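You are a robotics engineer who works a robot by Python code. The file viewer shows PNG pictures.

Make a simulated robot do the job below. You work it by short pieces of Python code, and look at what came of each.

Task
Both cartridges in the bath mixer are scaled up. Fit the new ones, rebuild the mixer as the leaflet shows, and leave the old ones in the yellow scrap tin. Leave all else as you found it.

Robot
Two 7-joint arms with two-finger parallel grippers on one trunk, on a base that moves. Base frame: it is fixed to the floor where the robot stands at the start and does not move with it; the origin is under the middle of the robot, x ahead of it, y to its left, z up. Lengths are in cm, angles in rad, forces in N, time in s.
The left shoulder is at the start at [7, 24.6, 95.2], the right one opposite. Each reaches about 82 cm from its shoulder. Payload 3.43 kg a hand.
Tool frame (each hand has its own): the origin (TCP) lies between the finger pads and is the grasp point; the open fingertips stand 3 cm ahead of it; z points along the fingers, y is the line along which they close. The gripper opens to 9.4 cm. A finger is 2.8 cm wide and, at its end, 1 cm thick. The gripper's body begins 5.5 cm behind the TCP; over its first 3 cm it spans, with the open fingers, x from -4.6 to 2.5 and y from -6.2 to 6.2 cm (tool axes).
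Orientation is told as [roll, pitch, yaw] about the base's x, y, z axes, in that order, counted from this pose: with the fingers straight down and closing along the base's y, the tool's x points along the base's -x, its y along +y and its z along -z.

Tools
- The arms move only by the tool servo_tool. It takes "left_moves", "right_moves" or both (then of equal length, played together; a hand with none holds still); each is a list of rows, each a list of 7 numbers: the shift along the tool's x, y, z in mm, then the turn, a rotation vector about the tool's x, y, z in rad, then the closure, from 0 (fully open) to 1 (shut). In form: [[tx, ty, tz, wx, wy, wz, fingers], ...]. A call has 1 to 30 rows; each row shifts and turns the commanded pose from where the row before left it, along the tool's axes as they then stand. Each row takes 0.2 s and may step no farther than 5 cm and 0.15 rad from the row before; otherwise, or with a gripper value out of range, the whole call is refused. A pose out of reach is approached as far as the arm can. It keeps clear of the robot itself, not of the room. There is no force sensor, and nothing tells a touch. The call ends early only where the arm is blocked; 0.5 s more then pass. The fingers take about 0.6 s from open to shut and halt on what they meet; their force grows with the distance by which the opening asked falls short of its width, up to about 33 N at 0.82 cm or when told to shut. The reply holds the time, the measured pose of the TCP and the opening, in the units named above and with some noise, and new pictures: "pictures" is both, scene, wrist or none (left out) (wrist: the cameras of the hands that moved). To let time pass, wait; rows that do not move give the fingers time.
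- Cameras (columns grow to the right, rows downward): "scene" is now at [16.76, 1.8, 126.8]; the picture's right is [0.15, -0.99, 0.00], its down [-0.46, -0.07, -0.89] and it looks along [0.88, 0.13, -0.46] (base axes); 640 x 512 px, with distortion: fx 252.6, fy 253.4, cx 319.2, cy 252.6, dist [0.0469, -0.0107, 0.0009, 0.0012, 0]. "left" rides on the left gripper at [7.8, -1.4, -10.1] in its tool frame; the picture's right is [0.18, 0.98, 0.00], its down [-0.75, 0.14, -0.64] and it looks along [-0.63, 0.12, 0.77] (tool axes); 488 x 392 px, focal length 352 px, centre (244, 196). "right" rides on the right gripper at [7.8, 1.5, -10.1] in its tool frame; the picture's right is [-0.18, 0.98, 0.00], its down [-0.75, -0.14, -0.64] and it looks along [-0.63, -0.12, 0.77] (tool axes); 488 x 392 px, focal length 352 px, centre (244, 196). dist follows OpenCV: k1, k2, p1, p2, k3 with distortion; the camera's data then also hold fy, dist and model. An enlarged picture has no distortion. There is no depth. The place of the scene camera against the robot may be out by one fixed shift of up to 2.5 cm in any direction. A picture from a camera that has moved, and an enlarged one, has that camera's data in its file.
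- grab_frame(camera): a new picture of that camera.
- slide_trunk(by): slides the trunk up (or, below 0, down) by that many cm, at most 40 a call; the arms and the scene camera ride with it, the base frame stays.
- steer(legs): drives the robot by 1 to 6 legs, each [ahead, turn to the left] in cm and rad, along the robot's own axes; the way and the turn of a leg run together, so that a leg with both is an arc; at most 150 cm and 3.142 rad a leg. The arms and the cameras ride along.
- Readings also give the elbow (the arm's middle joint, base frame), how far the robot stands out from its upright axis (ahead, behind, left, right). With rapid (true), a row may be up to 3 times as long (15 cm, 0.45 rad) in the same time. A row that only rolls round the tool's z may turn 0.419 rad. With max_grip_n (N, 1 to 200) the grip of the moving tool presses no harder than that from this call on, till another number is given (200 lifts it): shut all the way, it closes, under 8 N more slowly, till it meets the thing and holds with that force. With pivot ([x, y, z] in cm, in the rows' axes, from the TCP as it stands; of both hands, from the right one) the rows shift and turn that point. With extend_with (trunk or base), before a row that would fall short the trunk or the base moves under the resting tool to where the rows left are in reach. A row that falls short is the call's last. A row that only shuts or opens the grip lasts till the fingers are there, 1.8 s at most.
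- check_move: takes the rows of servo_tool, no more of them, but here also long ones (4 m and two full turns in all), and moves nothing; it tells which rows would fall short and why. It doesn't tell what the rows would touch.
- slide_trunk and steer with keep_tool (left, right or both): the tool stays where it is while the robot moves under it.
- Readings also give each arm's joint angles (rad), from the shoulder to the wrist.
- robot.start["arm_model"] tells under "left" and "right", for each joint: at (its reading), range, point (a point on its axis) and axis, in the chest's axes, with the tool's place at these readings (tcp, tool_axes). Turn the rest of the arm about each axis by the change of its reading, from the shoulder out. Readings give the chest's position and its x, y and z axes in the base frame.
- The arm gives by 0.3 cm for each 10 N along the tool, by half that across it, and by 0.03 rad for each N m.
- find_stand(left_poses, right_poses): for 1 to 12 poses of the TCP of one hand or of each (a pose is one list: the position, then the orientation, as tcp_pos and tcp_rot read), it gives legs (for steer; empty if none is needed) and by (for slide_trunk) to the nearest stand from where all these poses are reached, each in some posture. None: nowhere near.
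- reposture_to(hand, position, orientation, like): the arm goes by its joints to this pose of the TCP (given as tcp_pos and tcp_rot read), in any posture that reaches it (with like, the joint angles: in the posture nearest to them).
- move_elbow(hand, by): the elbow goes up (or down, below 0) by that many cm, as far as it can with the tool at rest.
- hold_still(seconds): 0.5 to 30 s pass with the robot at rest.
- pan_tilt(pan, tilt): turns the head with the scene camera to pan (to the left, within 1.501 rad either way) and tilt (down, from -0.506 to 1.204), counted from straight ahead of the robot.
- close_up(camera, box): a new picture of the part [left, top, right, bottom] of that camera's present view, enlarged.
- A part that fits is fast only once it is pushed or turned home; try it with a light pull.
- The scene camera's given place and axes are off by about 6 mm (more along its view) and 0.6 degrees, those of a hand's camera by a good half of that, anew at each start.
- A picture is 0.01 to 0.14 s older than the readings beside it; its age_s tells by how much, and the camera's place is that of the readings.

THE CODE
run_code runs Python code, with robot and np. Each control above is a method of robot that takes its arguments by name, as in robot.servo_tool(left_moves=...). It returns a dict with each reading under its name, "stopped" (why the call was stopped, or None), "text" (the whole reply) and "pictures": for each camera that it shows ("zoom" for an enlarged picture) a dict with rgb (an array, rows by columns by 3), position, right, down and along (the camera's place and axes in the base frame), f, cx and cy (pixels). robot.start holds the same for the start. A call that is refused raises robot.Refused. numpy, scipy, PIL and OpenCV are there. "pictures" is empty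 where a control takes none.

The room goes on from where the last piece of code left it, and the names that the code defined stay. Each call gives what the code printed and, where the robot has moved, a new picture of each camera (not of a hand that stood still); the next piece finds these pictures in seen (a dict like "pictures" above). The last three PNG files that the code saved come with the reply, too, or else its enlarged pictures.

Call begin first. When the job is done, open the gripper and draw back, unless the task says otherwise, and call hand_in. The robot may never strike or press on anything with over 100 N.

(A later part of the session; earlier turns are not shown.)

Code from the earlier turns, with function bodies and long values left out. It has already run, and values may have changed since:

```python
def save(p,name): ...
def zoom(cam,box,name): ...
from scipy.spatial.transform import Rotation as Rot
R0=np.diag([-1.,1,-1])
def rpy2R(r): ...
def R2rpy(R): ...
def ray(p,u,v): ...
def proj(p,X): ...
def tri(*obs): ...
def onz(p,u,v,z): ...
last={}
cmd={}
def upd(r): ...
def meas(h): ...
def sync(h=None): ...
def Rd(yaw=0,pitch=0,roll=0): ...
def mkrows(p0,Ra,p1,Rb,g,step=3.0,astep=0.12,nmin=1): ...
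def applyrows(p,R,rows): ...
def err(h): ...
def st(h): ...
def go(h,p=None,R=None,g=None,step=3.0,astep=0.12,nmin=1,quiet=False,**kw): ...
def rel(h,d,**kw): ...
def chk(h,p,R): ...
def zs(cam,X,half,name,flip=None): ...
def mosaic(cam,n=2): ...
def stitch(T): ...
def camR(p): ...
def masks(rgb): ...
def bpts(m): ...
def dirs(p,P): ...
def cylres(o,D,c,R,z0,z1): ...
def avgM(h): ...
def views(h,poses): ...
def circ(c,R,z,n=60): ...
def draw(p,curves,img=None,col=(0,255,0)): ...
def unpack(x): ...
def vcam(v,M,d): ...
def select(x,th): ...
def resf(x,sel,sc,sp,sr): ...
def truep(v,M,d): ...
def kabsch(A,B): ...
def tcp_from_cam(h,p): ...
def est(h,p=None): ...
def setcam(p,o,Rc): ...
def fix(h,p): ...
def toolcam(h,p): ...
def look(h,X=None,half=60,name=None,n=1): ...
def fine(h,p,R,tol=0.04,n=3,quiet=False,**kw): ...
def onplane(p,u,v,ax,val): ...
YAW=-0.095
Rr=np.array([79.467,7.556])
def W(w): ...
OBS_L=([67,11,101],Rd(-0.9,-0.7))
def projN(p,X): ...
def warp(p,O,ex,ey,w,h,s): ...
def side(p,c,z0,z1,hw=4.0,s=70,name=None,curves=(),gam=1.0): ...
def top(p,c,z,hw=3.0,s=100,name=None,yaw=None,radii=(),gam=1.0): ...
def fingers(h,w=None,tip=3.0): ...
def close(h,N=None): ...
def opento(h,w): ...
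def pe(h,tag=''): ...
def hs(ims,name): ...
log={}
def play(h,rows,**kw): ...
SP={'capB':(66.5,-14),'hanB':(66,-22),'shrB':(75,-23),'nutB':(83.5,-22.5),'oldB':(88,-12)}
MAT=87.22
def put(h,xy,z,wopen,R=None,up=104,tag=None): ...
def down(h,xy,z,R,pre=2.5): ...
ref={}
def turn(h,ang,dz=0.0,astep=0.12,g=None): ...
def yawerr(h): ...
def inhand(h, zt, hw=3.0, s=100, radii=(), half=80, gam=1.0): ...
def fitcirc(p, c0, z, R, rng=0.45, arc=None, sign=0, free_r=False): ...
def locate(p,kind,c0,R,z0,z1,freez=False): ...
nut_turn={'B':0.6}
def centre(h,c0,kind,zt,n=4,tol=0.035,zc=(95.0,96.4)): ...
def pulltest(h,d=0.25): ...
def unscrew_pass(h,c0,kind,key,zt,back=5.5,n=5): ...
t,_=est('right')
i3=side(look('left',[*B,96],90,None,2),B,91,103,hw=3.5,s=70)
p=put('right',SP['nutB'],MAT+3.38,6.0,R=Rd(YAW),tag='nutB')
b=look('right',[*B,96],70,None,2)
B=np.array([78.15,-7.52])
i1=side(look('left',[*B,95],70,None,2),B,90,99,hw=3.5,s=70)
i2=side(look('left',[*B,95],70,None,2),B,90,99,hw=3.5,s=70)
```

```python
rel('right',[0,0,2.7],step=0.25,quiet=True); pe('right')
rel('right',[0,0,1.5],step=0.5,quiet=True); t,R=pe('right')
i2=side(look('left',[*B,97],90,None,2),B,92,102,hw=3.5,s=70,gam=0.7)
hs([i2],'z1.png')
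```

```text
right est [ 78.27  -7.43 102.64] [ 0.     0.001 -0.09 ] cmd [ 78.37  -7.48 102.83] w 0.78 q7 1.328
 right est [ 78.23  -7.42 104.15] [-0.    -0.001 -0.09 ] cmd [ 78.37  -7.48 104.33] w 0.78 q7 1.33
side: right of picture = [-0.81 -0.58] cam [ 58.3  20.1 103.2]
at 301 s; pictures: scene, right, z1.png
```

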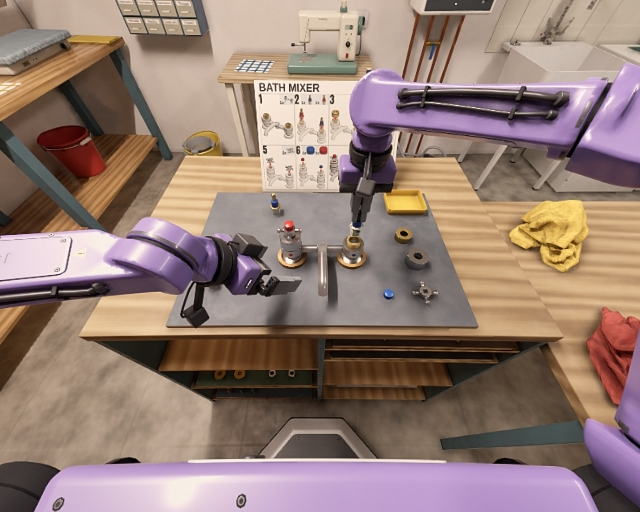

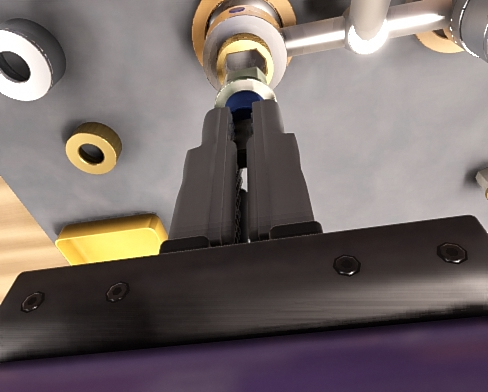

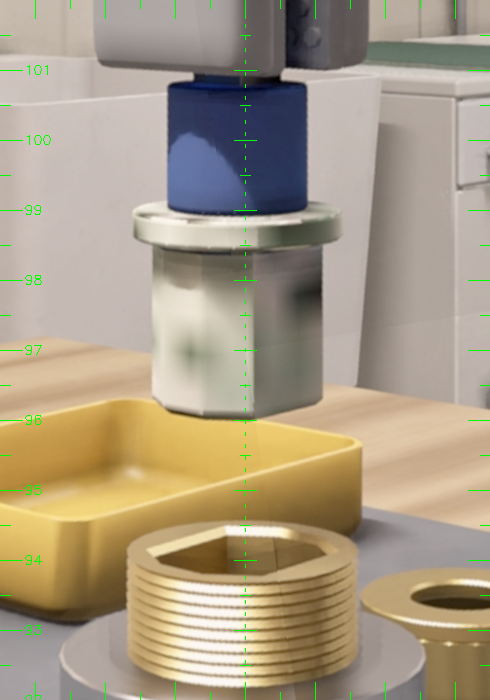

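```python
Rt=Rot.from_rotvec(0.9*np.array([0.81,0.59,0])).as_matrix()@Rd(YAW)
go('right',[78,-8,107],Rd(YAW),quiet=True)
print(chk('right',[78.5,-9,106],Rt))
go('right',[78.5,-9,106],Rt)
t,R=est('right')
a=look('left',t+R[:,2]*7.85,40,None,1)
q=setcam(a,R0@R.T@(a['position']-t),R0@R.T@camR(a))
i1=top(q,(0,0),-7.85,hw=2,s=120,yaw=0,radii=[1.25],gam=0.7)
hs([a['rgb'],i1],'z1.png')
```

```text
every row is in reach
right pos [ 78.48  -9.04 105.96] rot [0.761 0.545 0.129] w 0.78 err [-0.02 -0.04 -0.04] [ 0.002 -0.001  0.   ] q [ 1.96  0.47  1.1   1.09  0.46 -2.08  1.23]
at 304 s; pictures: scene, right, z1.png
```

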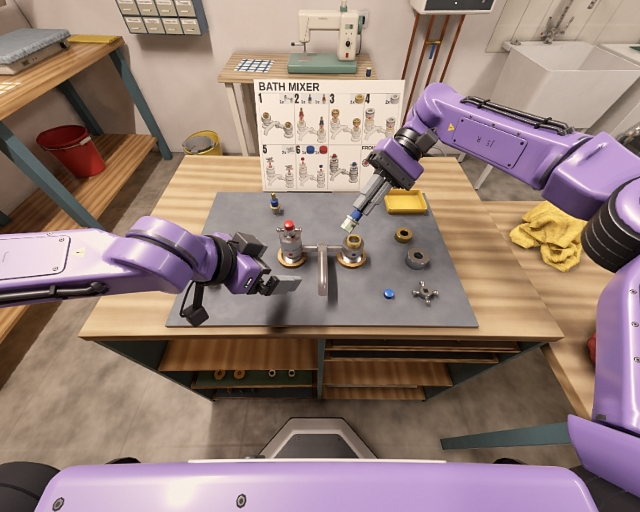

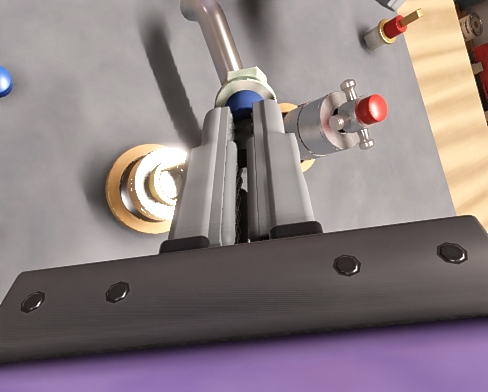

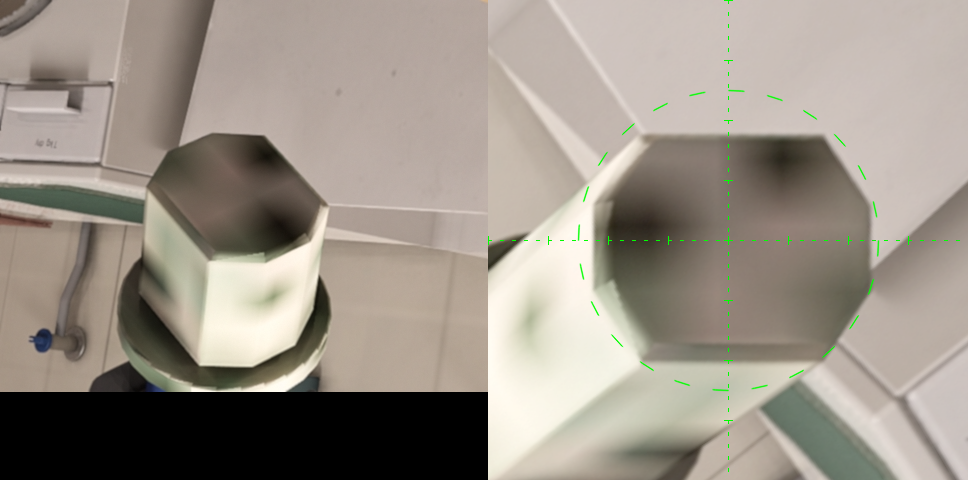

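```python
go('right',[80,-10,108],Rd(YAW),quiet=True)
go('right',[*SP['oldB'],105],Rd(YAW),quiet=True)
p=put('right',SP['oldB'],MAT+7.8,3.5,tag='oldB')
go('right',[B[0]+3,B[1]-1,104],Rd(YAW),g=W(6))
b=look('right',[*B,94.2],50,None,2)
i1=top(b,B,94.25,hw=2.8,s=110,radii=[1.63])
hs([p['rgb'],i1],'z1.png')
```

```text
put right est [ 88.17 -11.98  94.91] [-0.001  0.002 -0.102] cmd [ 88.2  -12.08  95.08] w 0.78 q7 1.058
right pos [ 81.15  -8.58 103.6 ] rot [-0.002 -0.005 -0.092] w 5.99 err [-0.   -0.06 -0.4 ] [-0.002 -0.005  0.003] q [ 2.24  0.3   0.95  1.35 -0.35 -1.67  1.28]
at 316 s; pictures: scene, right, z1.png
```

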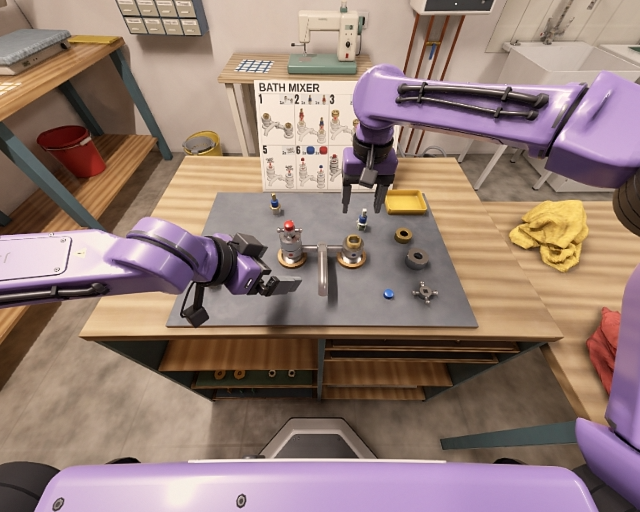

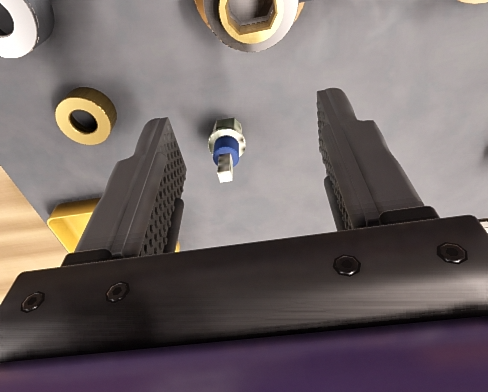

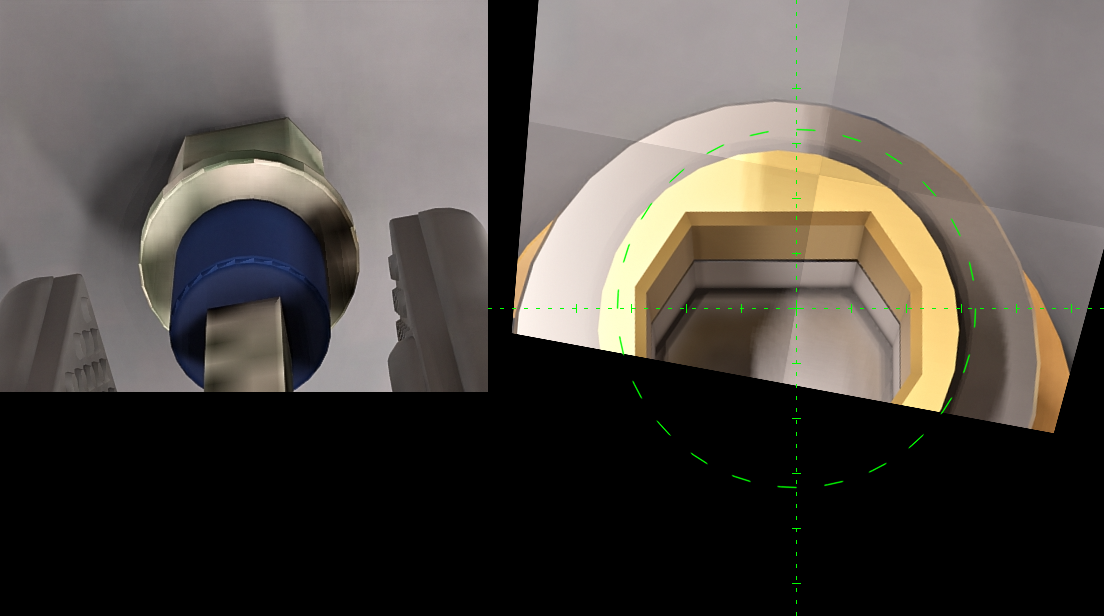

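```python
go('left',[69,14,108],OBS_L[1],quiet=True)
go('left',[76,11,108],Rd(YAW),g=W(3.6))
OBS_R=([66,-9.5,101],Rd(0.72,-0.68))
go('right',[74,-12,108],Rd(YAW),g=0,quiet=True)
print(chk('right',*OBS_R))
go('right',[67,-11,106],OBS_R[1],quiet=True); go('right',*OBS_R)
fine('left',[*Rr,104.5],Rd(YAW),n=1)
p=look('left',[*Rr,98.5],70,None,1); t,R=p['tcp']
c=locate(p,'red',Rr,1.03,98.2,99.38); print(c,c-t[:2])
i1=draw(p,[circ(c,1.03,98.2),circ(c,1.03,99.38)])
i2=side(look('right',[*Rr,96],100,None,2),Rr,91,103,hw=4,s=55,curves=fingers('left'))
hs([i1,i2],'z1.png')
```

```text
left pos [ 75.96  10.83 108.22] rot [-0.003  0.003 -0.096] w 3.6 err [-0.04 -0.17  0.22] [-0.003  0.003 -0.001] q [ 2.48  0.39  0.9   1.61 -0.24 -1.67  1.36]
every row is in reach
right pos [ 65.9   -9.68 100.69] rot [ 0.001 -0.676  0.721] w 9.38 err [-0.1  -0.18 -0.31] [-0.002  0.004  0.002] q [ 2.32  1.2   1.03  2.48 -1.33 -1.    0.77]
left at [ 79.47   7.52 104.41] [-0.001 -0.001 -0.09 ] resid [0.   0.04 0.09] [ 0.001  0.001 -0.005] it 1 w 3.6 q7 1.328
[79.322  7.531] [-0.144  0.015]
side: right of picture = [ 0.72 -0.7 ] cam [ 55.6 -17.  104.2]
at 325 s; pictures: scene, right, left, z1.png
```

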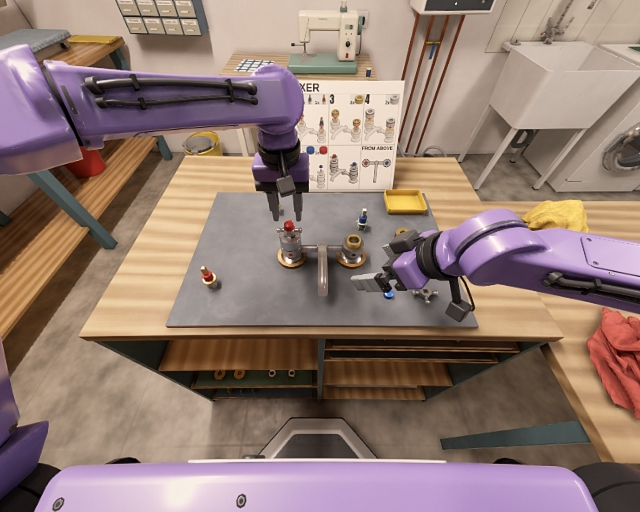

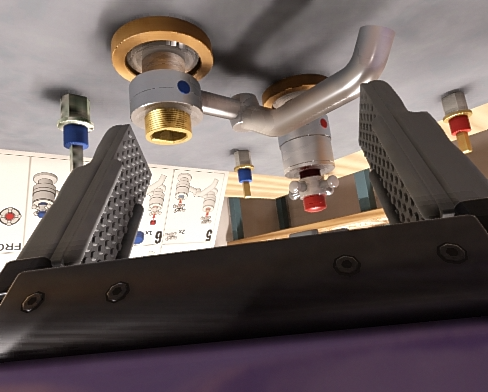

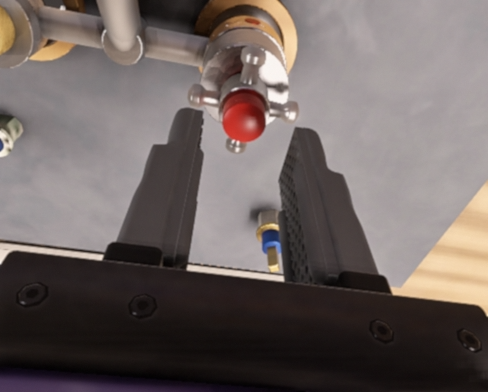

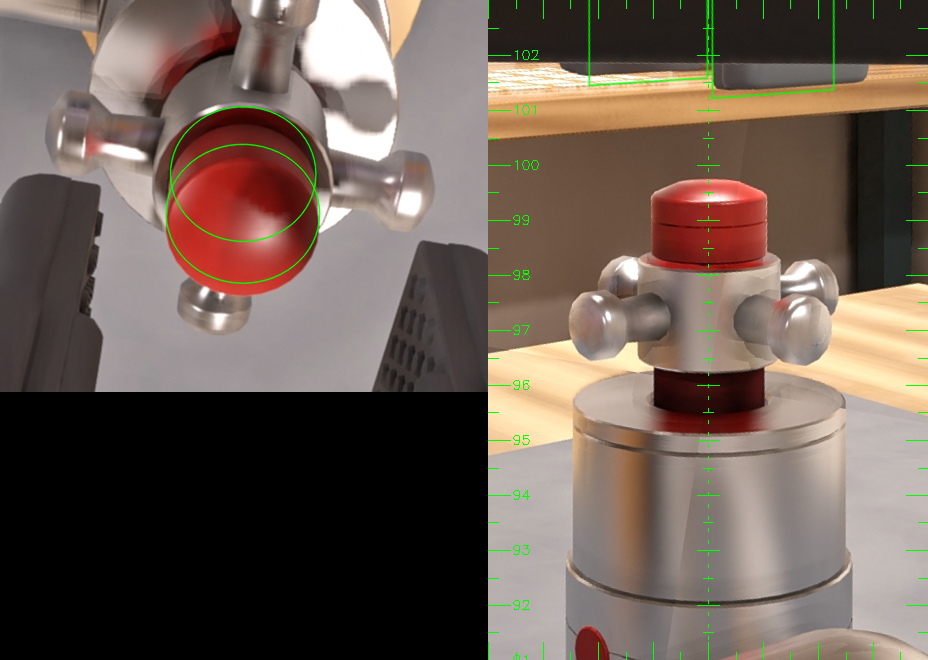

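```python
OBS_R=([66.3,-9.7,103],Rd(0.72,-0.72)); print(chk('right',*OBS_R)); go('right',*OBS_R)
SP.update({'capR':(68,13),'hanR':(67.5,21.5),'shrR':(83,22),'nutR':(91,21),'oldR':(89,0)})
Rr=np.array([79.5,7.53])
down('left',Rr,101.35,Rd(YAW),pre=2)
close('left',20); log['capR']=pe('left')
rel('left',[0,0,0.3],step=0.1,quiet=True); pe('left')
i1=side(look('right',[*Rr,96],100,None,2),Rr,91,103,hw=4,s=50)
rel('left',[0,0,1.5],step=0.3,quiet=True)
i2=side(look('right',[*Rr,97],100,None,2),Rr,91,103,hw=4,s=50)
hs([i1,i2],'z1.png')
```

```text
every row is in reach
right pos [ 66.17 -10.09 102.72] rot [ 0.001 -0.72   0.723] w 9.38 err [-0.13 -0.39 -0.28] [0.001 0.    0.004] q [ 2.35  1.23  1.05  2.47 -1.28 -1.    0.74]
left at [ 79.58   7.53 101.52] [ 0.001  0.006 -0.091] resid [-0.08  0.   -0.17] [-0.002 -0.006 -0.004] it 1 w 3.6 q7 1.302
left closed w 2.03
 left est [ 79.52   7.51 101.45] [ 0.001  0.006 -0.089] cmd [ 79.45   7.58 101.33] w 2.03 q7 1.306
 left est [ 79.41   7.53 101.66] [ 0.002  0.007 -0.09 ] cmd [ 79.45   7.58 101.63] w 2.03 q7 1.306
side: right of picture = [ 0.73 -0.69] cam [ 55.9 -17.4 105.6]
side: right of picture = [ 0.73 -0.69] cam [ 55.9 -17.4 105.5]
at 334 s; pictures: scene, right, left, z1.png
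```

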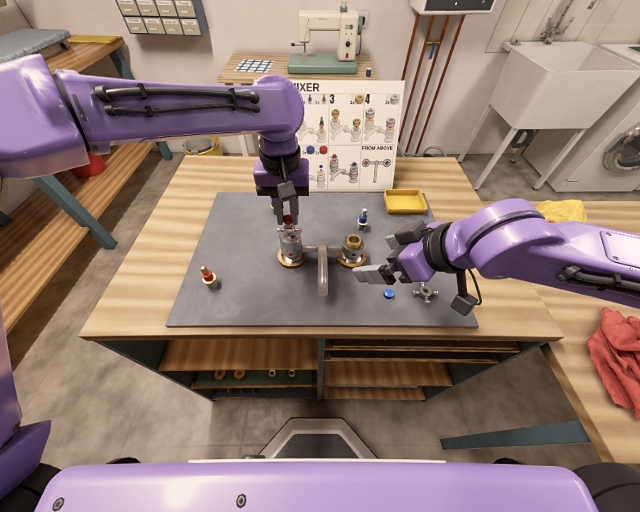

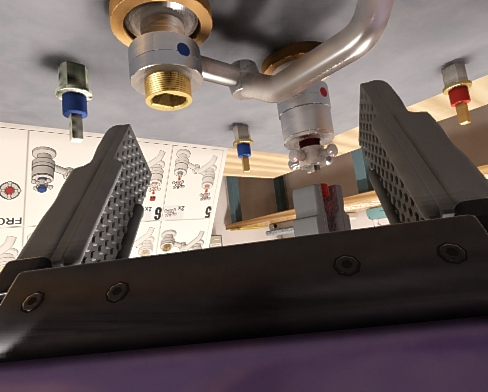

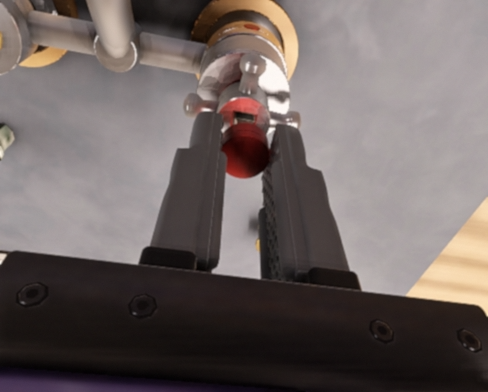

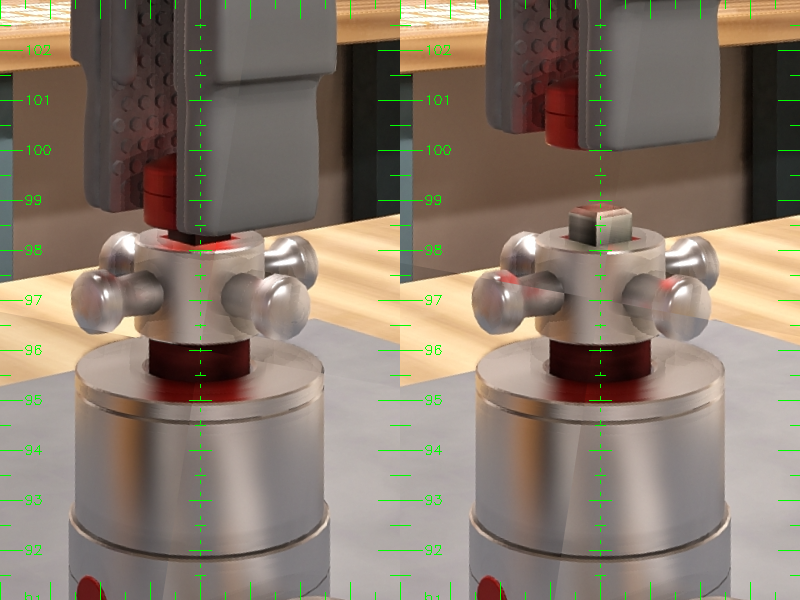

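```python
rel('left',[0,0,2],quiet=True)
go('left',[*SP['capR'],105],Rd(YAW),quiet=True)
p=put('left',SP['capR'],MAT+3.12,3.6,tag='capR',up=105)
RHL=Rd(YAW+np.pi/4)
go('left',[*Rr,105],RHL,g=W(6.2),quiet=True)
down('left',Rr,99.62,RHL)
close('left',15); log['hanR']=pe('left')
i1=side(look('right',[*Rr,96],100,None,2),Rr,92,102,hw=4,s=50)
rel('left',[0,0,0.3],step=0.1,quiet=True); pe('left')
i2=side(look('right',[*Rr,96],100,None,2),Rr,92,102,hw=4,s=50)
hs([p['rgb'],i1,i2],'z1.png')
```

```text
put left est [67.95 12.9  90.36] [-0.    -0.006 -0.091] cmd [67.85 12.96 90.33] w 2.03 q7 1.492
left at [79.55  7.51 99.61] [ 0.001 -0.002  0.691] resid [-0.05  0.02  0.01] [-0.002  0.001 -0.001] it 0 w 6.22 q7 1.93
left closed w 4.28
 left est [79.49  7.47 99.54] [-0.003  0.002  0.693] cmd [79.57  7.53 99.54] w 4.28 q7 1.927
side: right of picture = [ 0.72 -0.69] cam [ 55.9 -17.3 105.6]
 left est [79.55  7.5  99.87] [-0.002  0.002  0.694] cmd [79.57  7.53 99.84] w 4.28 q7 1.929
side: right of picture = [ 0.72 -0.69] cam [ 55.9 -17.3 105.6]
at 353 s; pictures: scene, left, z1.png
```

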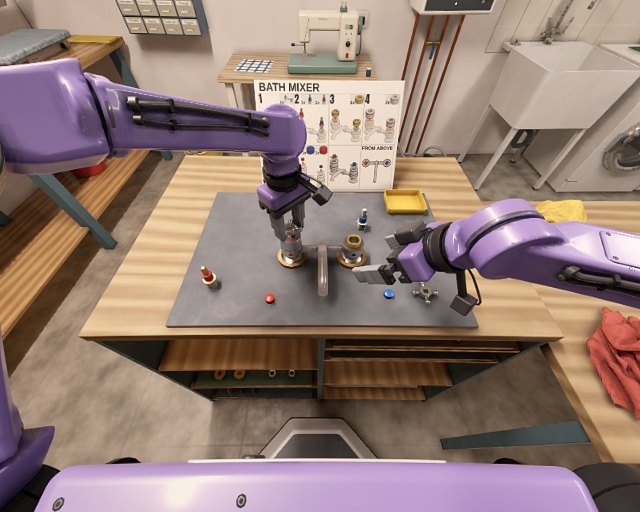

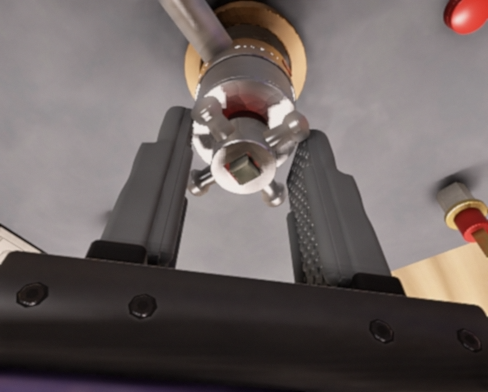

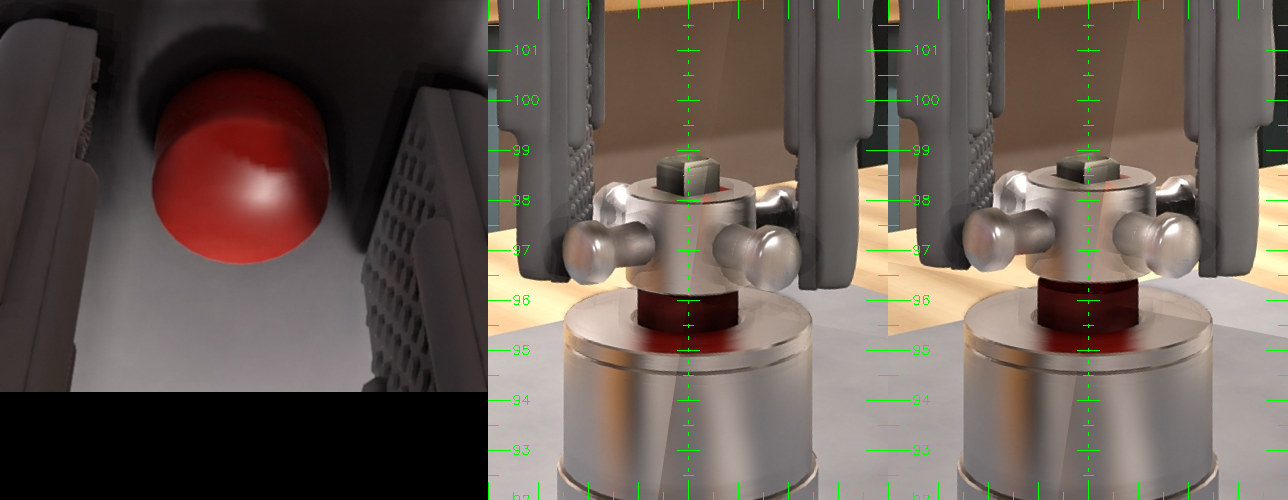

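```python
rel('left',[0,0,2.6],step=0.3,quiet=True)
rel('left',[0,0,3],step=1,quiet=True)
go('left',[*SP['hanR'],105],RHL,quiet=True)
p=put('left',SP['hanR'],MAT+3.12,5.8,R=RHL,tag='hanR',up=105)
go('left',[*Rr,105],RHL,g=W(7.0),quiet=True)
down('left',Rr,96.6,RHL)
centre('left',Rr,'red',96.6,zc=(95.65,96.4),n=2,tol=0.06)
close('left',20); log['shrR']=pe('left')
rel('left',[0,0,0.4],step=0.1,quiet=True); pe('left')
i2=side(look('right',[*Rr,95],100,None,2),Rr,90,100,hw=4,s=50)
hs([p['rgb'],i2],'z1.png')
```

```text
put left est [67.59 21.53 90.38] [ 0.006 -0.003  0.693] cmd [67.42 21.47 90.3 ] w 4.26 q7 2.171
left at [79.52  7.43 96.62] [ 0.004 -0.002  0.685] resid [-0.02  0.1  -0.02] [-0.004 -0.001  0.006] it 1 w 7.0 q7 2.079
centre left tcp [79.25  7.22 96.62] [-0.003  0.004  0.684] axis [79.23  7.26] off [-0.03  0.04 -0.02] it 2
left closed w 4.73
 left est [79.45  7.3  96.64] [-0.003  0.005  0.684] cmd [79.22  7.26 96.56] w 4.73 q7 2.077
 left est [79.31  7.25 96.96] [-0.003  0.004  0.684] cmd [79.22  7.26 96.96] w 4.73 q7 2.077
side: right of picture = [ 0.72 -0.69] cam [ 55.9 -17.3 105.6]
at 377 s; pictures: scene, left, z1.png
```

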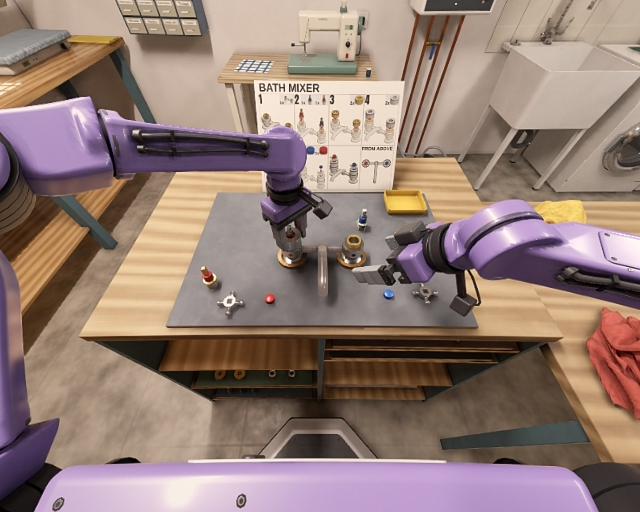

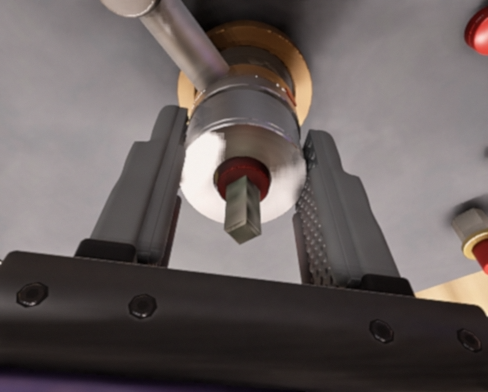

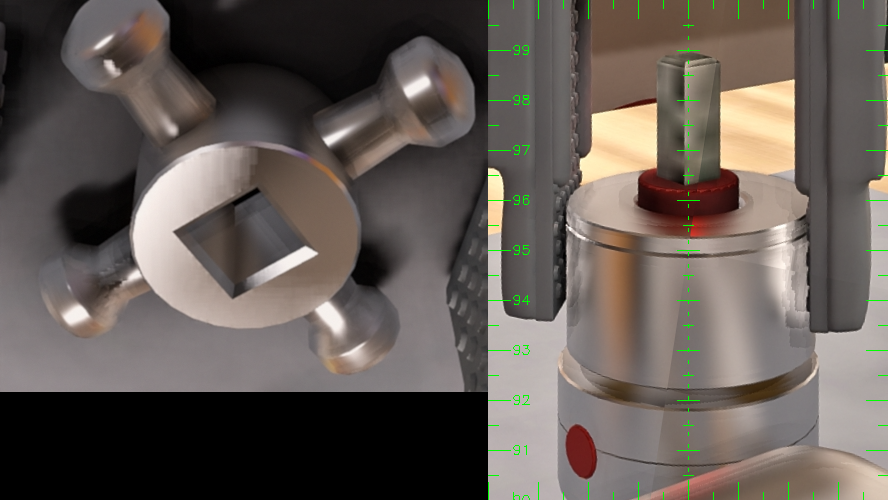

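```python
rel('left',[0,0,3.0],step=0.4,quiet=True)
rel('left',[0,0,5],step=1,quiet=True)
go('left',[*SP['shrR'],105],RHL,quiet=True)
p=put('left',SP['shrR'],MAT+3.8,6.6,R=RHL,tag='shrR',up=105)
go('left',[*Rr,104],RHL,g=W(6.0))
ref['nutR']=look('right',[*Rr,94.5],50,None,2)
i2=side(ref['nutR'],Rr,90,99,hw=3.5,s=70)
hs([p['rgb'],i2],'z1.png')
print([l for l in last['text'].split('\n') if 'allow' in l])
```

```text
put left est [82.94 22.06 91.12] [0.001 0.001 0.693] cmd [82.8  21.91 91.  ] w 4.73 q7 1.871
left pos [ 79.49   7.26 103.92] rot [0.005 0.    0.688] w 5.97 err [-0.01 -0.27 -0.08] [ 0.004  0.003 -0.002] q [ 2.33  0.26  0.91  1.45 -0.3  -1.61  2.11]
side: right of picture = [ 0.72 -0.69] cam [ 55.9 -17.2 105.6]
["left joints allow a turn about the tool's z of: [6.109, -1.396]"]
at 392 s; pictures: scene, left, z1.png
```

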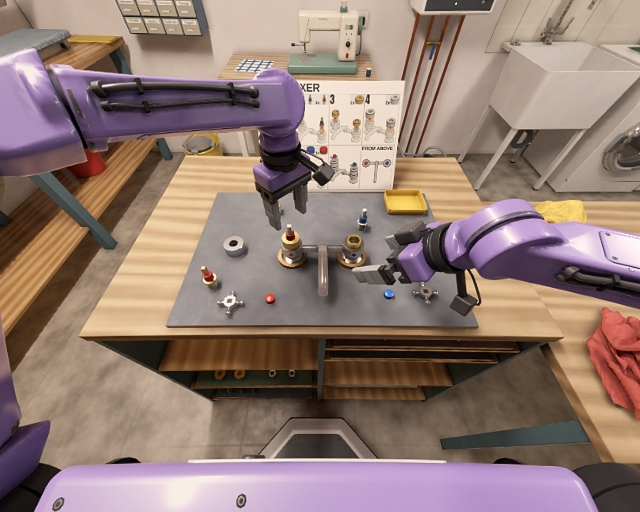

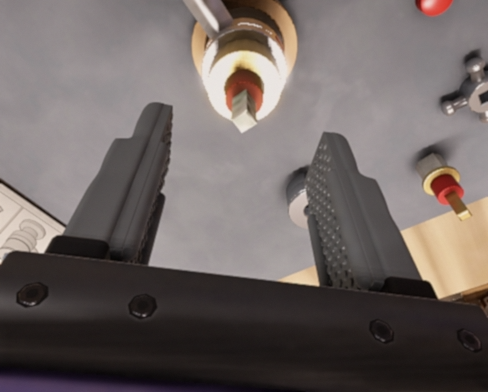

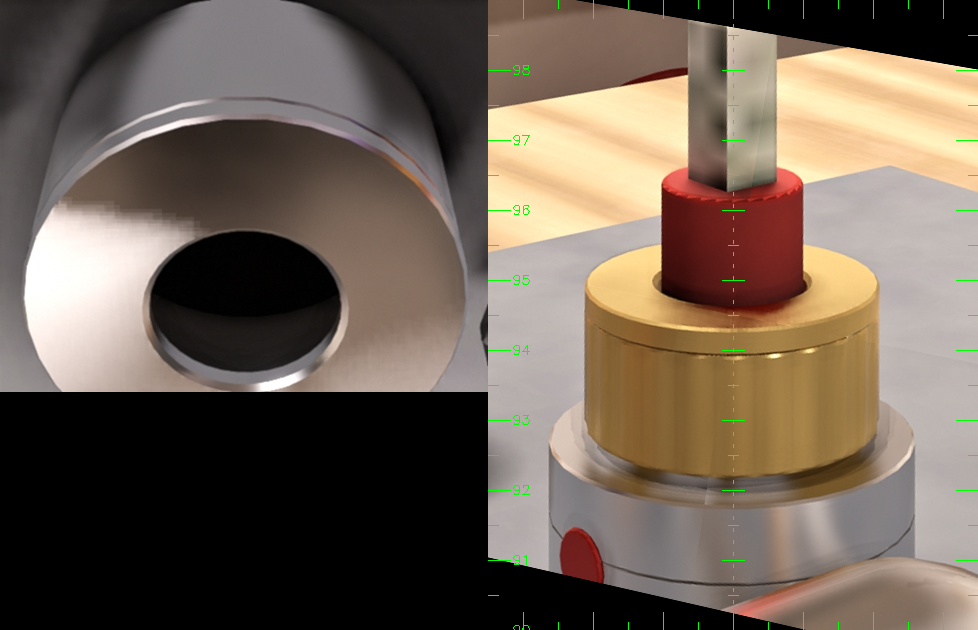

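```python
def centre2(h,c0,z,Rc,zt,n=4,tol=0.04,arc=None,half=None,ztol=0.1):
    c=np.array(c0[:2],float)
    for k in range(n+1):
        p=look(h,[*c,z],half or 90,None,1); t,R=p['tcp']
        c,_,sc=fitcirc(p,c,z,Rc,arc=arc); e=np.r_[c-t[:2],zt-t[2]]
        if (np.abs(e[:2]).max()<tol and abs(e[2])<ztol) or k==n or np.abs(e).max()>0.8: break
        tilt=Rot.from_rotvec(0.7*np.cross(R[:,2],[0,0,-1])).as_matrix()
        go(h,cmd[h][0]+e*(1 if k==0 else 0.7),tilt@cmd[h][1],nmin=2,quiet=True)
    print('centre',h,'tcp',t.round(2),R2rpy(R).round(3),'axis',c.round(2),'off',e.round(2),'it',k,'sc',round(float(sc),2))
    centre2.img=draw(p,[circ(c,Rc,z)])
    return c
turn('left',-4.9,astep=0.3); pe('left'); print(last['left_elbow'])
down('left',Rr,96.4,cmd['left'][1])
centre2('left',Rr,95.0,2.07,96.4)
hs([centre2.img],'z1.png')
```

```text
left est [ 79.49   7.6  104.06] [-0.003  0.004  2.067] cmd [ 79.5    7.53 104.  ] w 5.97 q7 -2.07
[64.61, 35.72, 111.85]
left at [79.44  7.54 96.2 ] [-0.001  0.003  2.073] resid [ 0.06 -0.01  0.2 ] [0.002 0.003 0.   ] it 1 w 5.97 q7 -2.164
centre left tcp [79.53  7.68 96.48] [ 0.005 -0.001  2.072] axis [79.49  7.71] off [-0.04  0.03 -0.08] it 3 sc 0.99
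at 402 s; pictures: scene, left, z1.png
```

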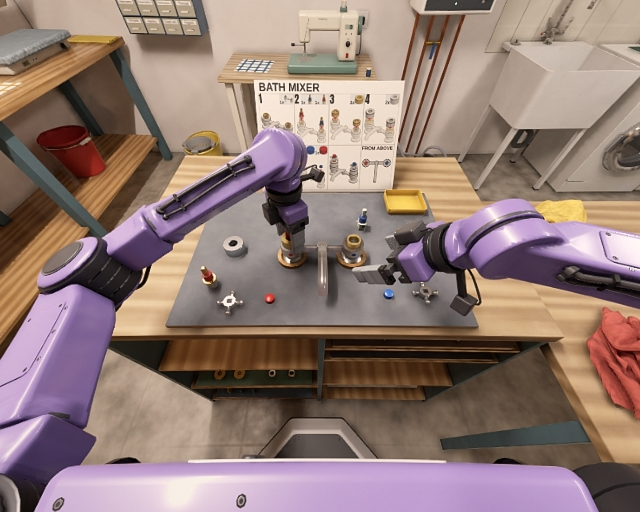

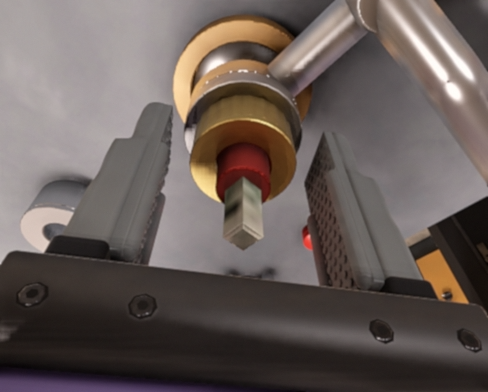

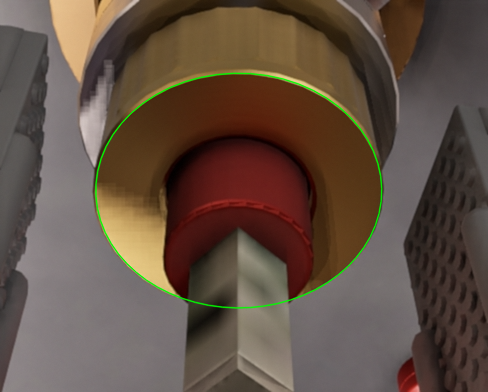

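```python
close('left',200); pe('left'); print(err('left'))
nut_turn['R']=0
for k in range(6):
    turn('left',0.1,astep=0.05); nut_turn['R']+=0.1; print(round(nut_turn['R'],1),err('left')[1].round(3))
for k in range(4):
    turn('left',1.15,dz=0.025,astep=0.15); nut_turn['R']+=1.15; pe('left'); print('   ',err('left'))
i1=side(ref['nutR'],Rr,90,99,hw=3.5,s=60)
i2=side(look('right',[*Rr,94.5],60,None,2),Rr,90,99,hw=3.5,s=60)
hs([i1,i2],'z1.png')
```

```text
left closed w 4.13
 left est [79.54  7.68 96.48] [ 0.005 -0.001  2.072] cmd [79.36  7.49 96.35] w 4.13 q7 -2.15
(array([ 0.1  , -0.06 ,  0.181]), array([-0.002, -0.001,  0.   ]))
0.1 [-0.002 -0.001 -0.013]
0.2 [-0.004  0.    -0.008]
0.3 [-0.001 -0.    -0.008]
0.4 [-0.004  0.002 -0.003]
0.5 [-0.001  0.    -0.002]
0.6 [-0.001 -0.001 -0.002]
 left est [79.37  7.61 96.43] [ 0.007 -0.003 -2.46 ] cmd [79.36  7.49 96.37] w 4.13 q7 -0.609
    (array([ 0.05 , -0.01 ,  0.056]), array([-0.001, -0.002, -0.001]))
 left est [79.39  7.51 96.5 ] [ 0.007 -0.005 -1.308] cmd [79.36  7.49 96.4 ] w 4.13 q7 0.419
    (array([ 0.05 , -0.05 ,  0.101]), array([-0.001, -0.004,  0.002]))
 left est [79.52  7.54 96.54] [ 0.006 -0.008 -0.157] cmd [79.36  7.49 96.42] w 4.13 q7 1.435
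    (array([ 0.17 , -0.04 ,  0.076]), array([ 0.003, -0.005,  0.002]))
 left est [79.57  7.66 96.54] [ 0.006 -0.008  0.995] cmd [79.36  7.49 96.45] w 4.13 q7 2.417
    (array([0.16 , 0.14 , 0.201]), array([ 0.005, -0.   ,  0.004]))
side: right of picture = [ 0.72 -0.69] cam [ 55.9 -17.2 105.6]
side: right of picture = [ 0.72 -0.69] cam [ 55.8 -17.2 105.6]
at 416 s; pictures: scene, left, z1.png
```

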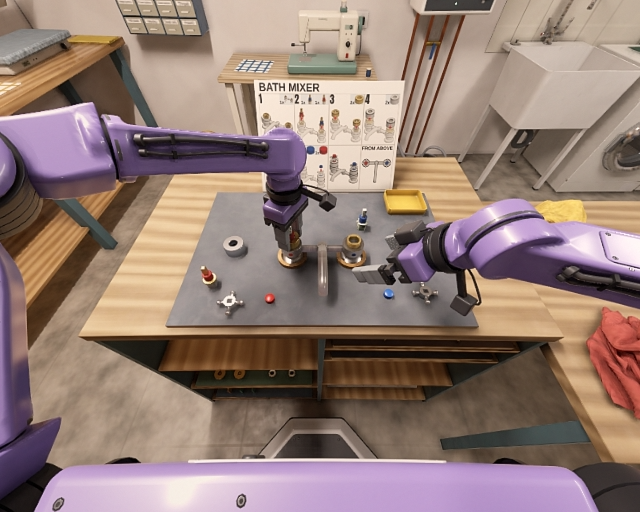

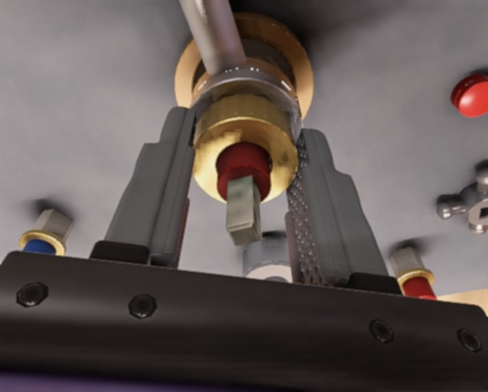

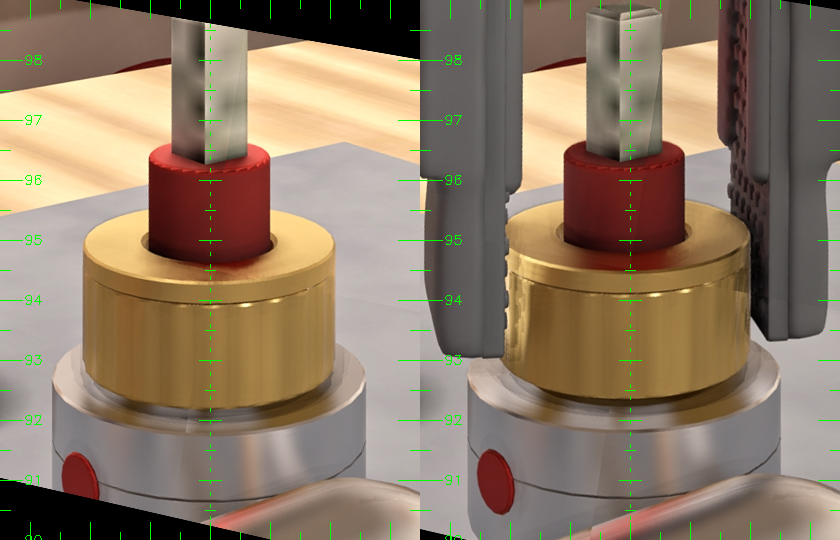

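```python
def unscrew_pass(h,c0,key,back=5.2,n=4):
    opento(h,6.0)
    turn(h,-back,astep=0.3)
    dz=0.024*nut_turn[key]
    centre2(h,c0,95.0+dz,2.07,96.4+dz)
    close(h,200)
    for k in range(n):
        turn(h,back/n,dz=0.025*back/n,astep=0.15); nut_turn[key]+=back/n
        if nut_turn[key]>14:
            pe(h,str(round(nut_turn[key],1)))
            if pulltest(h): return True
    return False
for j in range(3):
    free=unscrew_pass('left',Rr,'R')
    if free: break
print(free,nut_turn)
i2=side(look('right',[*Rr,94.5],60,None,2),Rr,90,99,hw=3.5,s=60)
hs([i1,i2],'z1.png')
```

```text
centre left tcp [79.43  7.56 96.54] [-0.003 -0.001  2.074] axis [79.43  7.59] off [ 0.    0.03 -0.02] it 1 sc 0.93
left closed w 4.13
centre left tcp [79.49  7.69 96.66] [ 0.    -0.     2.076] axis [79.56  7.62] off [ 0.07 -0.07 -0.01] it 4 sc 0.95
left closed w 4.11
14.3 left est [79.53  7.51 96.76] [-0.004 -0.004 -0.302] cmd [79.32  7.53 96.9 ] w 4.11 q7 1.307
   pull: rise -0.00
15.6 left est [79.49  7.62 96.83] [-0.006  0.001  0.996] cmd [79.32  7.53 96.93] w 4.11 q7 2.414
   pull: rise 0.00
centre left tcp [79.5   7.61 96.8 ] [ 0.002 -0.011  2.082] axis [79.45  7.65] off [-0.05  0.04 -0.02] it 4 sc 0.97
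left closed w 4.04
16.9 left est [79.38  7.66 96.85] [ 0.005 -0.003 -2.903] cmd [79.4   7.51 97.17] w 4.02 q7 -1.009
   pull: rise 0.00
18.2 left est [79.35  7.59 96.87] [ 0.005 -0.003 -1.605] cmd [79.4   7.51 97.2 ] w 4.02 q7 0.148
   pull: rise 0.00
19.5 left est [79.46  7.61 96.9 ] [ 0.003 -0.007 -0.297] cmd [79.4   7.51 97.23] w 4.02 q7 1.309
   pull: rise 0.18
True {'B': 19.700000000000003, 'R': 19.500000000000004}
side: right of picture = [ 0.72 -0.69] cam [ 55.9 -17.2 105.5]
at 471 s; pictures: scene, left, z1.png
```

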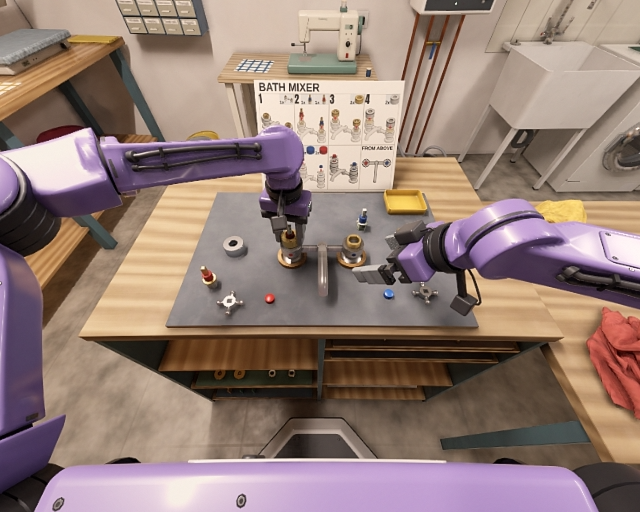

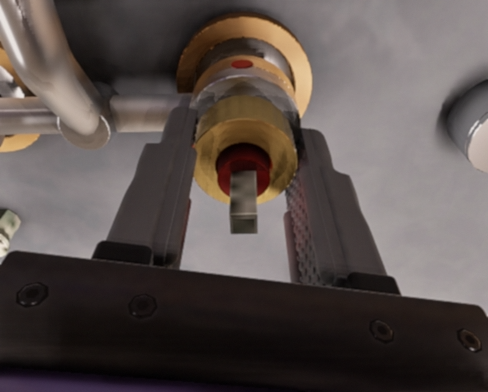

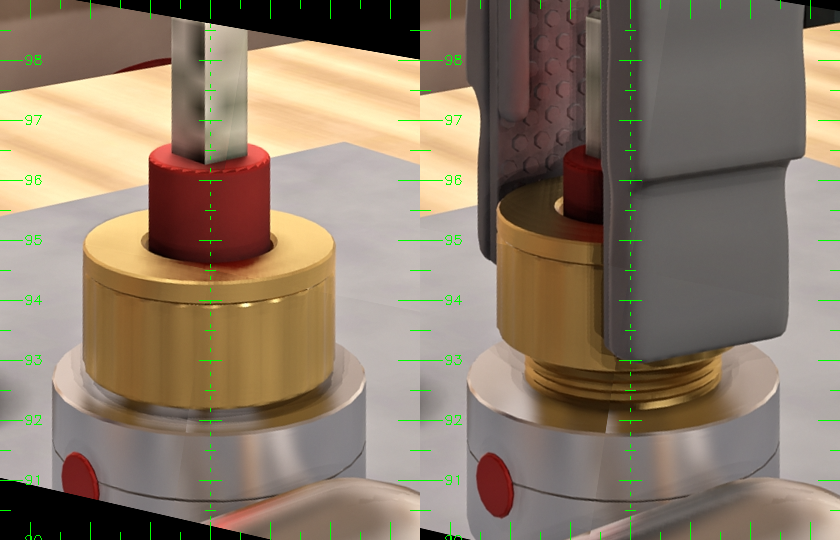

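```python
pe('left')
rel('left',[0,0,1.8],step=0.25,quiet=True)
rel('left',[0,0,6],step=0.8,quiet=True); t,R=pe('left')
ref['cartR']=look('right',[*Rr,95.5],60,None,2)
i1=side(look('right',[*Rr,97],100,None,2),Rr,92,104,hw=3.5,s=50,curves=fingers('left'))
go('left',[*SP['nutR'],105],Rd(YAW),quiet=True)
p=put('left',SP['nutR'],MAT+3.4,6.0,R=Rd(YAW),tag='nutR',up=105)
go('left',[*Rr,105],Rd(YAW),g=W(3.2),quiet=True)
down('left',Rr,99.65,Rd(YAW))
centre2('left',Rr,94.6,1.48,99.65,n=2,tol=0.06,half=70)
hs([i1,p['rgb'],centre2.img],'z1.png')
```

```text
left est [79.48  7.5  97.08] [ 0.006 -0.008 -0.299] cmd [79.4   7.51 97.48] w 4.02 q7 1.307
 left est [ 79.46   7.4  104.91] [ 0.005 -0.006 -0.3  ] cmd [ 79.4    7.51 105.28] w 4.02 q7 1.337
side: right of picture = [ 0.72 -0.69] cam [ 55.9 -17.2 105.5]
put left est [90.88 21.   90.63] [ 0.001 -0.006 -0.093] cmd [90.88 20.93 91.06] w 4.02 q7 1.059
left at [79.49  7.5  99.62] [ 0.001 -0.    -0.093] resid [0.01 0.03 0.03] [-0.001  0.    -0.002] it 0 w 3.2 q7 1.491
centre left tcp [79.38  7.42 99.63] [-0.006 -0.002 -0.09 ] axis [79.31  7.44] off [-0.07  0.02  0.02] it 2 sc 0.78
at 493 s; pictures: scene, left, z1.png
```

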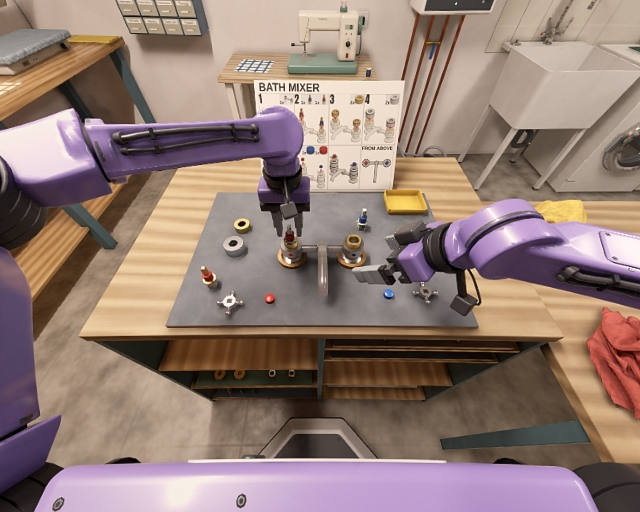

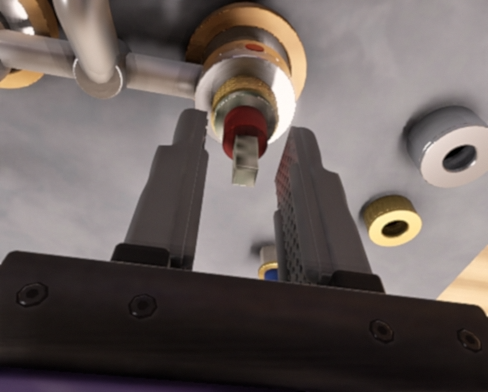

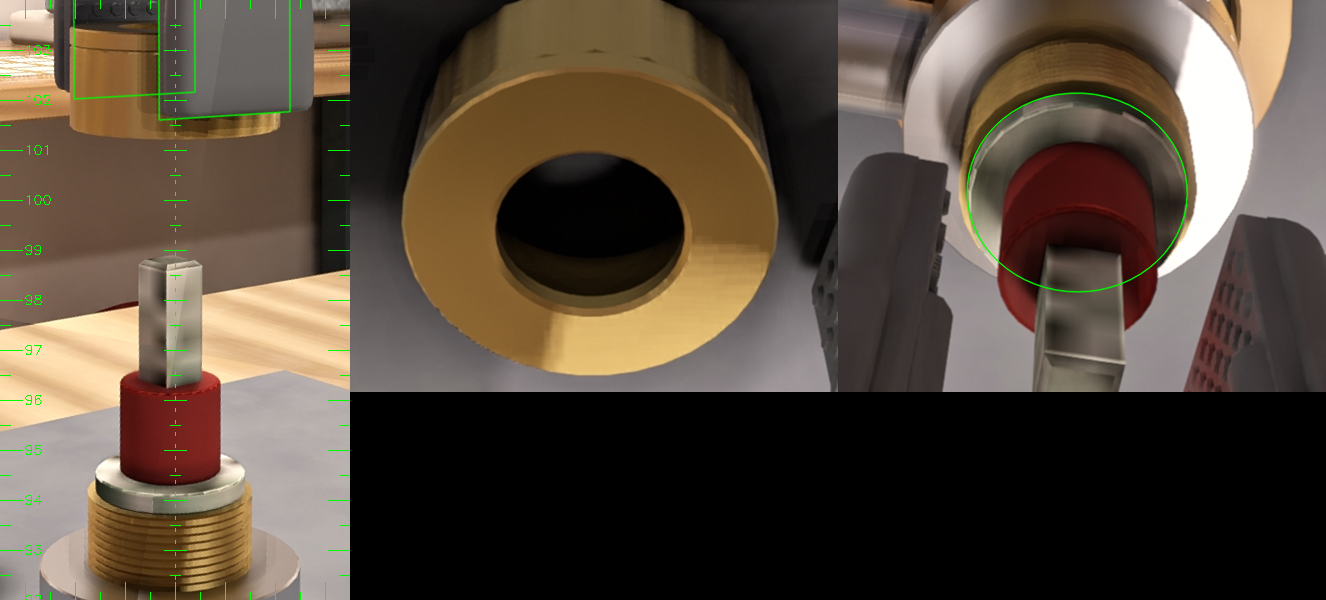

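```python
c=centre('left',Rr,'red',99.65,zc=(94.6,96.4),n=2,tol=0.05)
close('left',25); log['oldR']=pe('left')
rel('left',[0,0,0.4],step=0.1,quiet=True); t,_=pe('left')
i1=side(look('right',[*Rr,95],70,None,2),Rr,90,100,hw=3.5,s=55)
hs([i1],'z1.png')
```

```text
centre left tcp [79.59  7.68 99.63] [ 0.001  0.    -0.094] axis [79.63  7.63] off [ 0.04 -0.05  0.02] it 2
left closed w 0.8
 left est [79.61  7.63 99.68] [ 0.001  0.001 -0.094] cmd [ 79.52   7.68 100.15] w 0.8 q7 1.485
 left est [ 79.46   7.57 100.07] [ 0.    -0.    -0.094] cmd [ 79.52   7.68 100.55] w 0.8 q7 1.485
side: right of picture = [ 0.72 -0.69] cam [ 55.9 -17.2 105.6]
at 497 s; pictures: scene, left, z1.png
```

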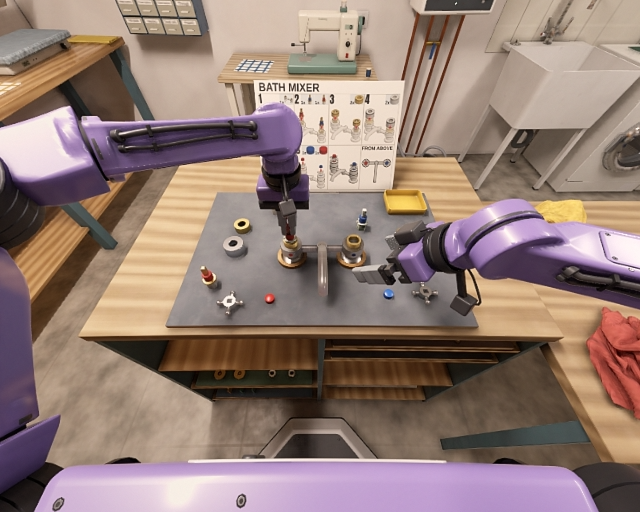

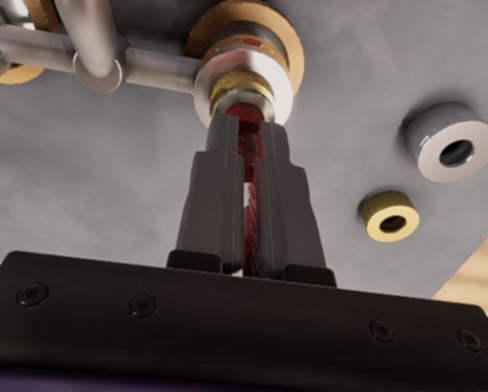

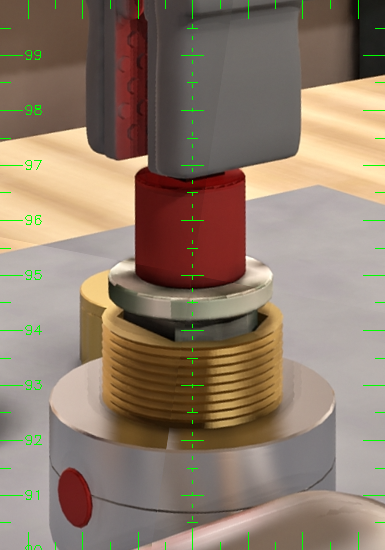

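```python
rel('left',[0,0,2.3],step=0.25,quiet=True); pe('left')
ref['oldR_hover']=look('left',[*Rr,95],60,None,1)
i1=side(look('right',[*Rr,95],70,None,2),Rr,91,101,hw=3.5,s=55)
rel('left',[0,0,5],step=1,quiet=True)
print(chk('left',[*SP['oldR'],107],Rd(YAW)))
go('left',[*SP['oldR'],107],Rd(YAW),quiet=True)
p=put('left',SP['oldR'],MAT+7.82,3.5,tag='oldR',up=105)
go('left',[Rr[0]+1.5,Rr[1]+0.5,105],Rd(YAW),g=W(6))
b=look('left',[*Rr,94.2],55,None,2)
i2=top(b,Rr,94.25,hw=2.5,s=100,radii=[1.63])
hs([i1,ref['oldR_hover']['rgb'],i2],'z1.png')
```

```text
left est [ 79.65   7.62 102.36] [ 0.001  0.001 -0.093] cmd [ 79.52   7.68 102.85] w 0.8 q7 1.499
side: right of picture = [ 0.72 -0.69] cam [ 55.9 -17.2 105.6]
every row is in reach
put left est [88.81  0.03 95.14] [-0.005 -0.001 -0.103] cmd [88.89 -0.01 95.56] w 0.8 q7 1.225
left pos [ 80.92   7.88 104.71] rot [-0.003 -0.004 -0.089] w 6.03 err [-0.08 -0.15 -0.29] [-0.003 -0.004  0.006] q [ 2.17  0.34  1.12  1.39 -0.42 -1.77  1.45]
at 512 s; pictures: scene, left, z1.png
```

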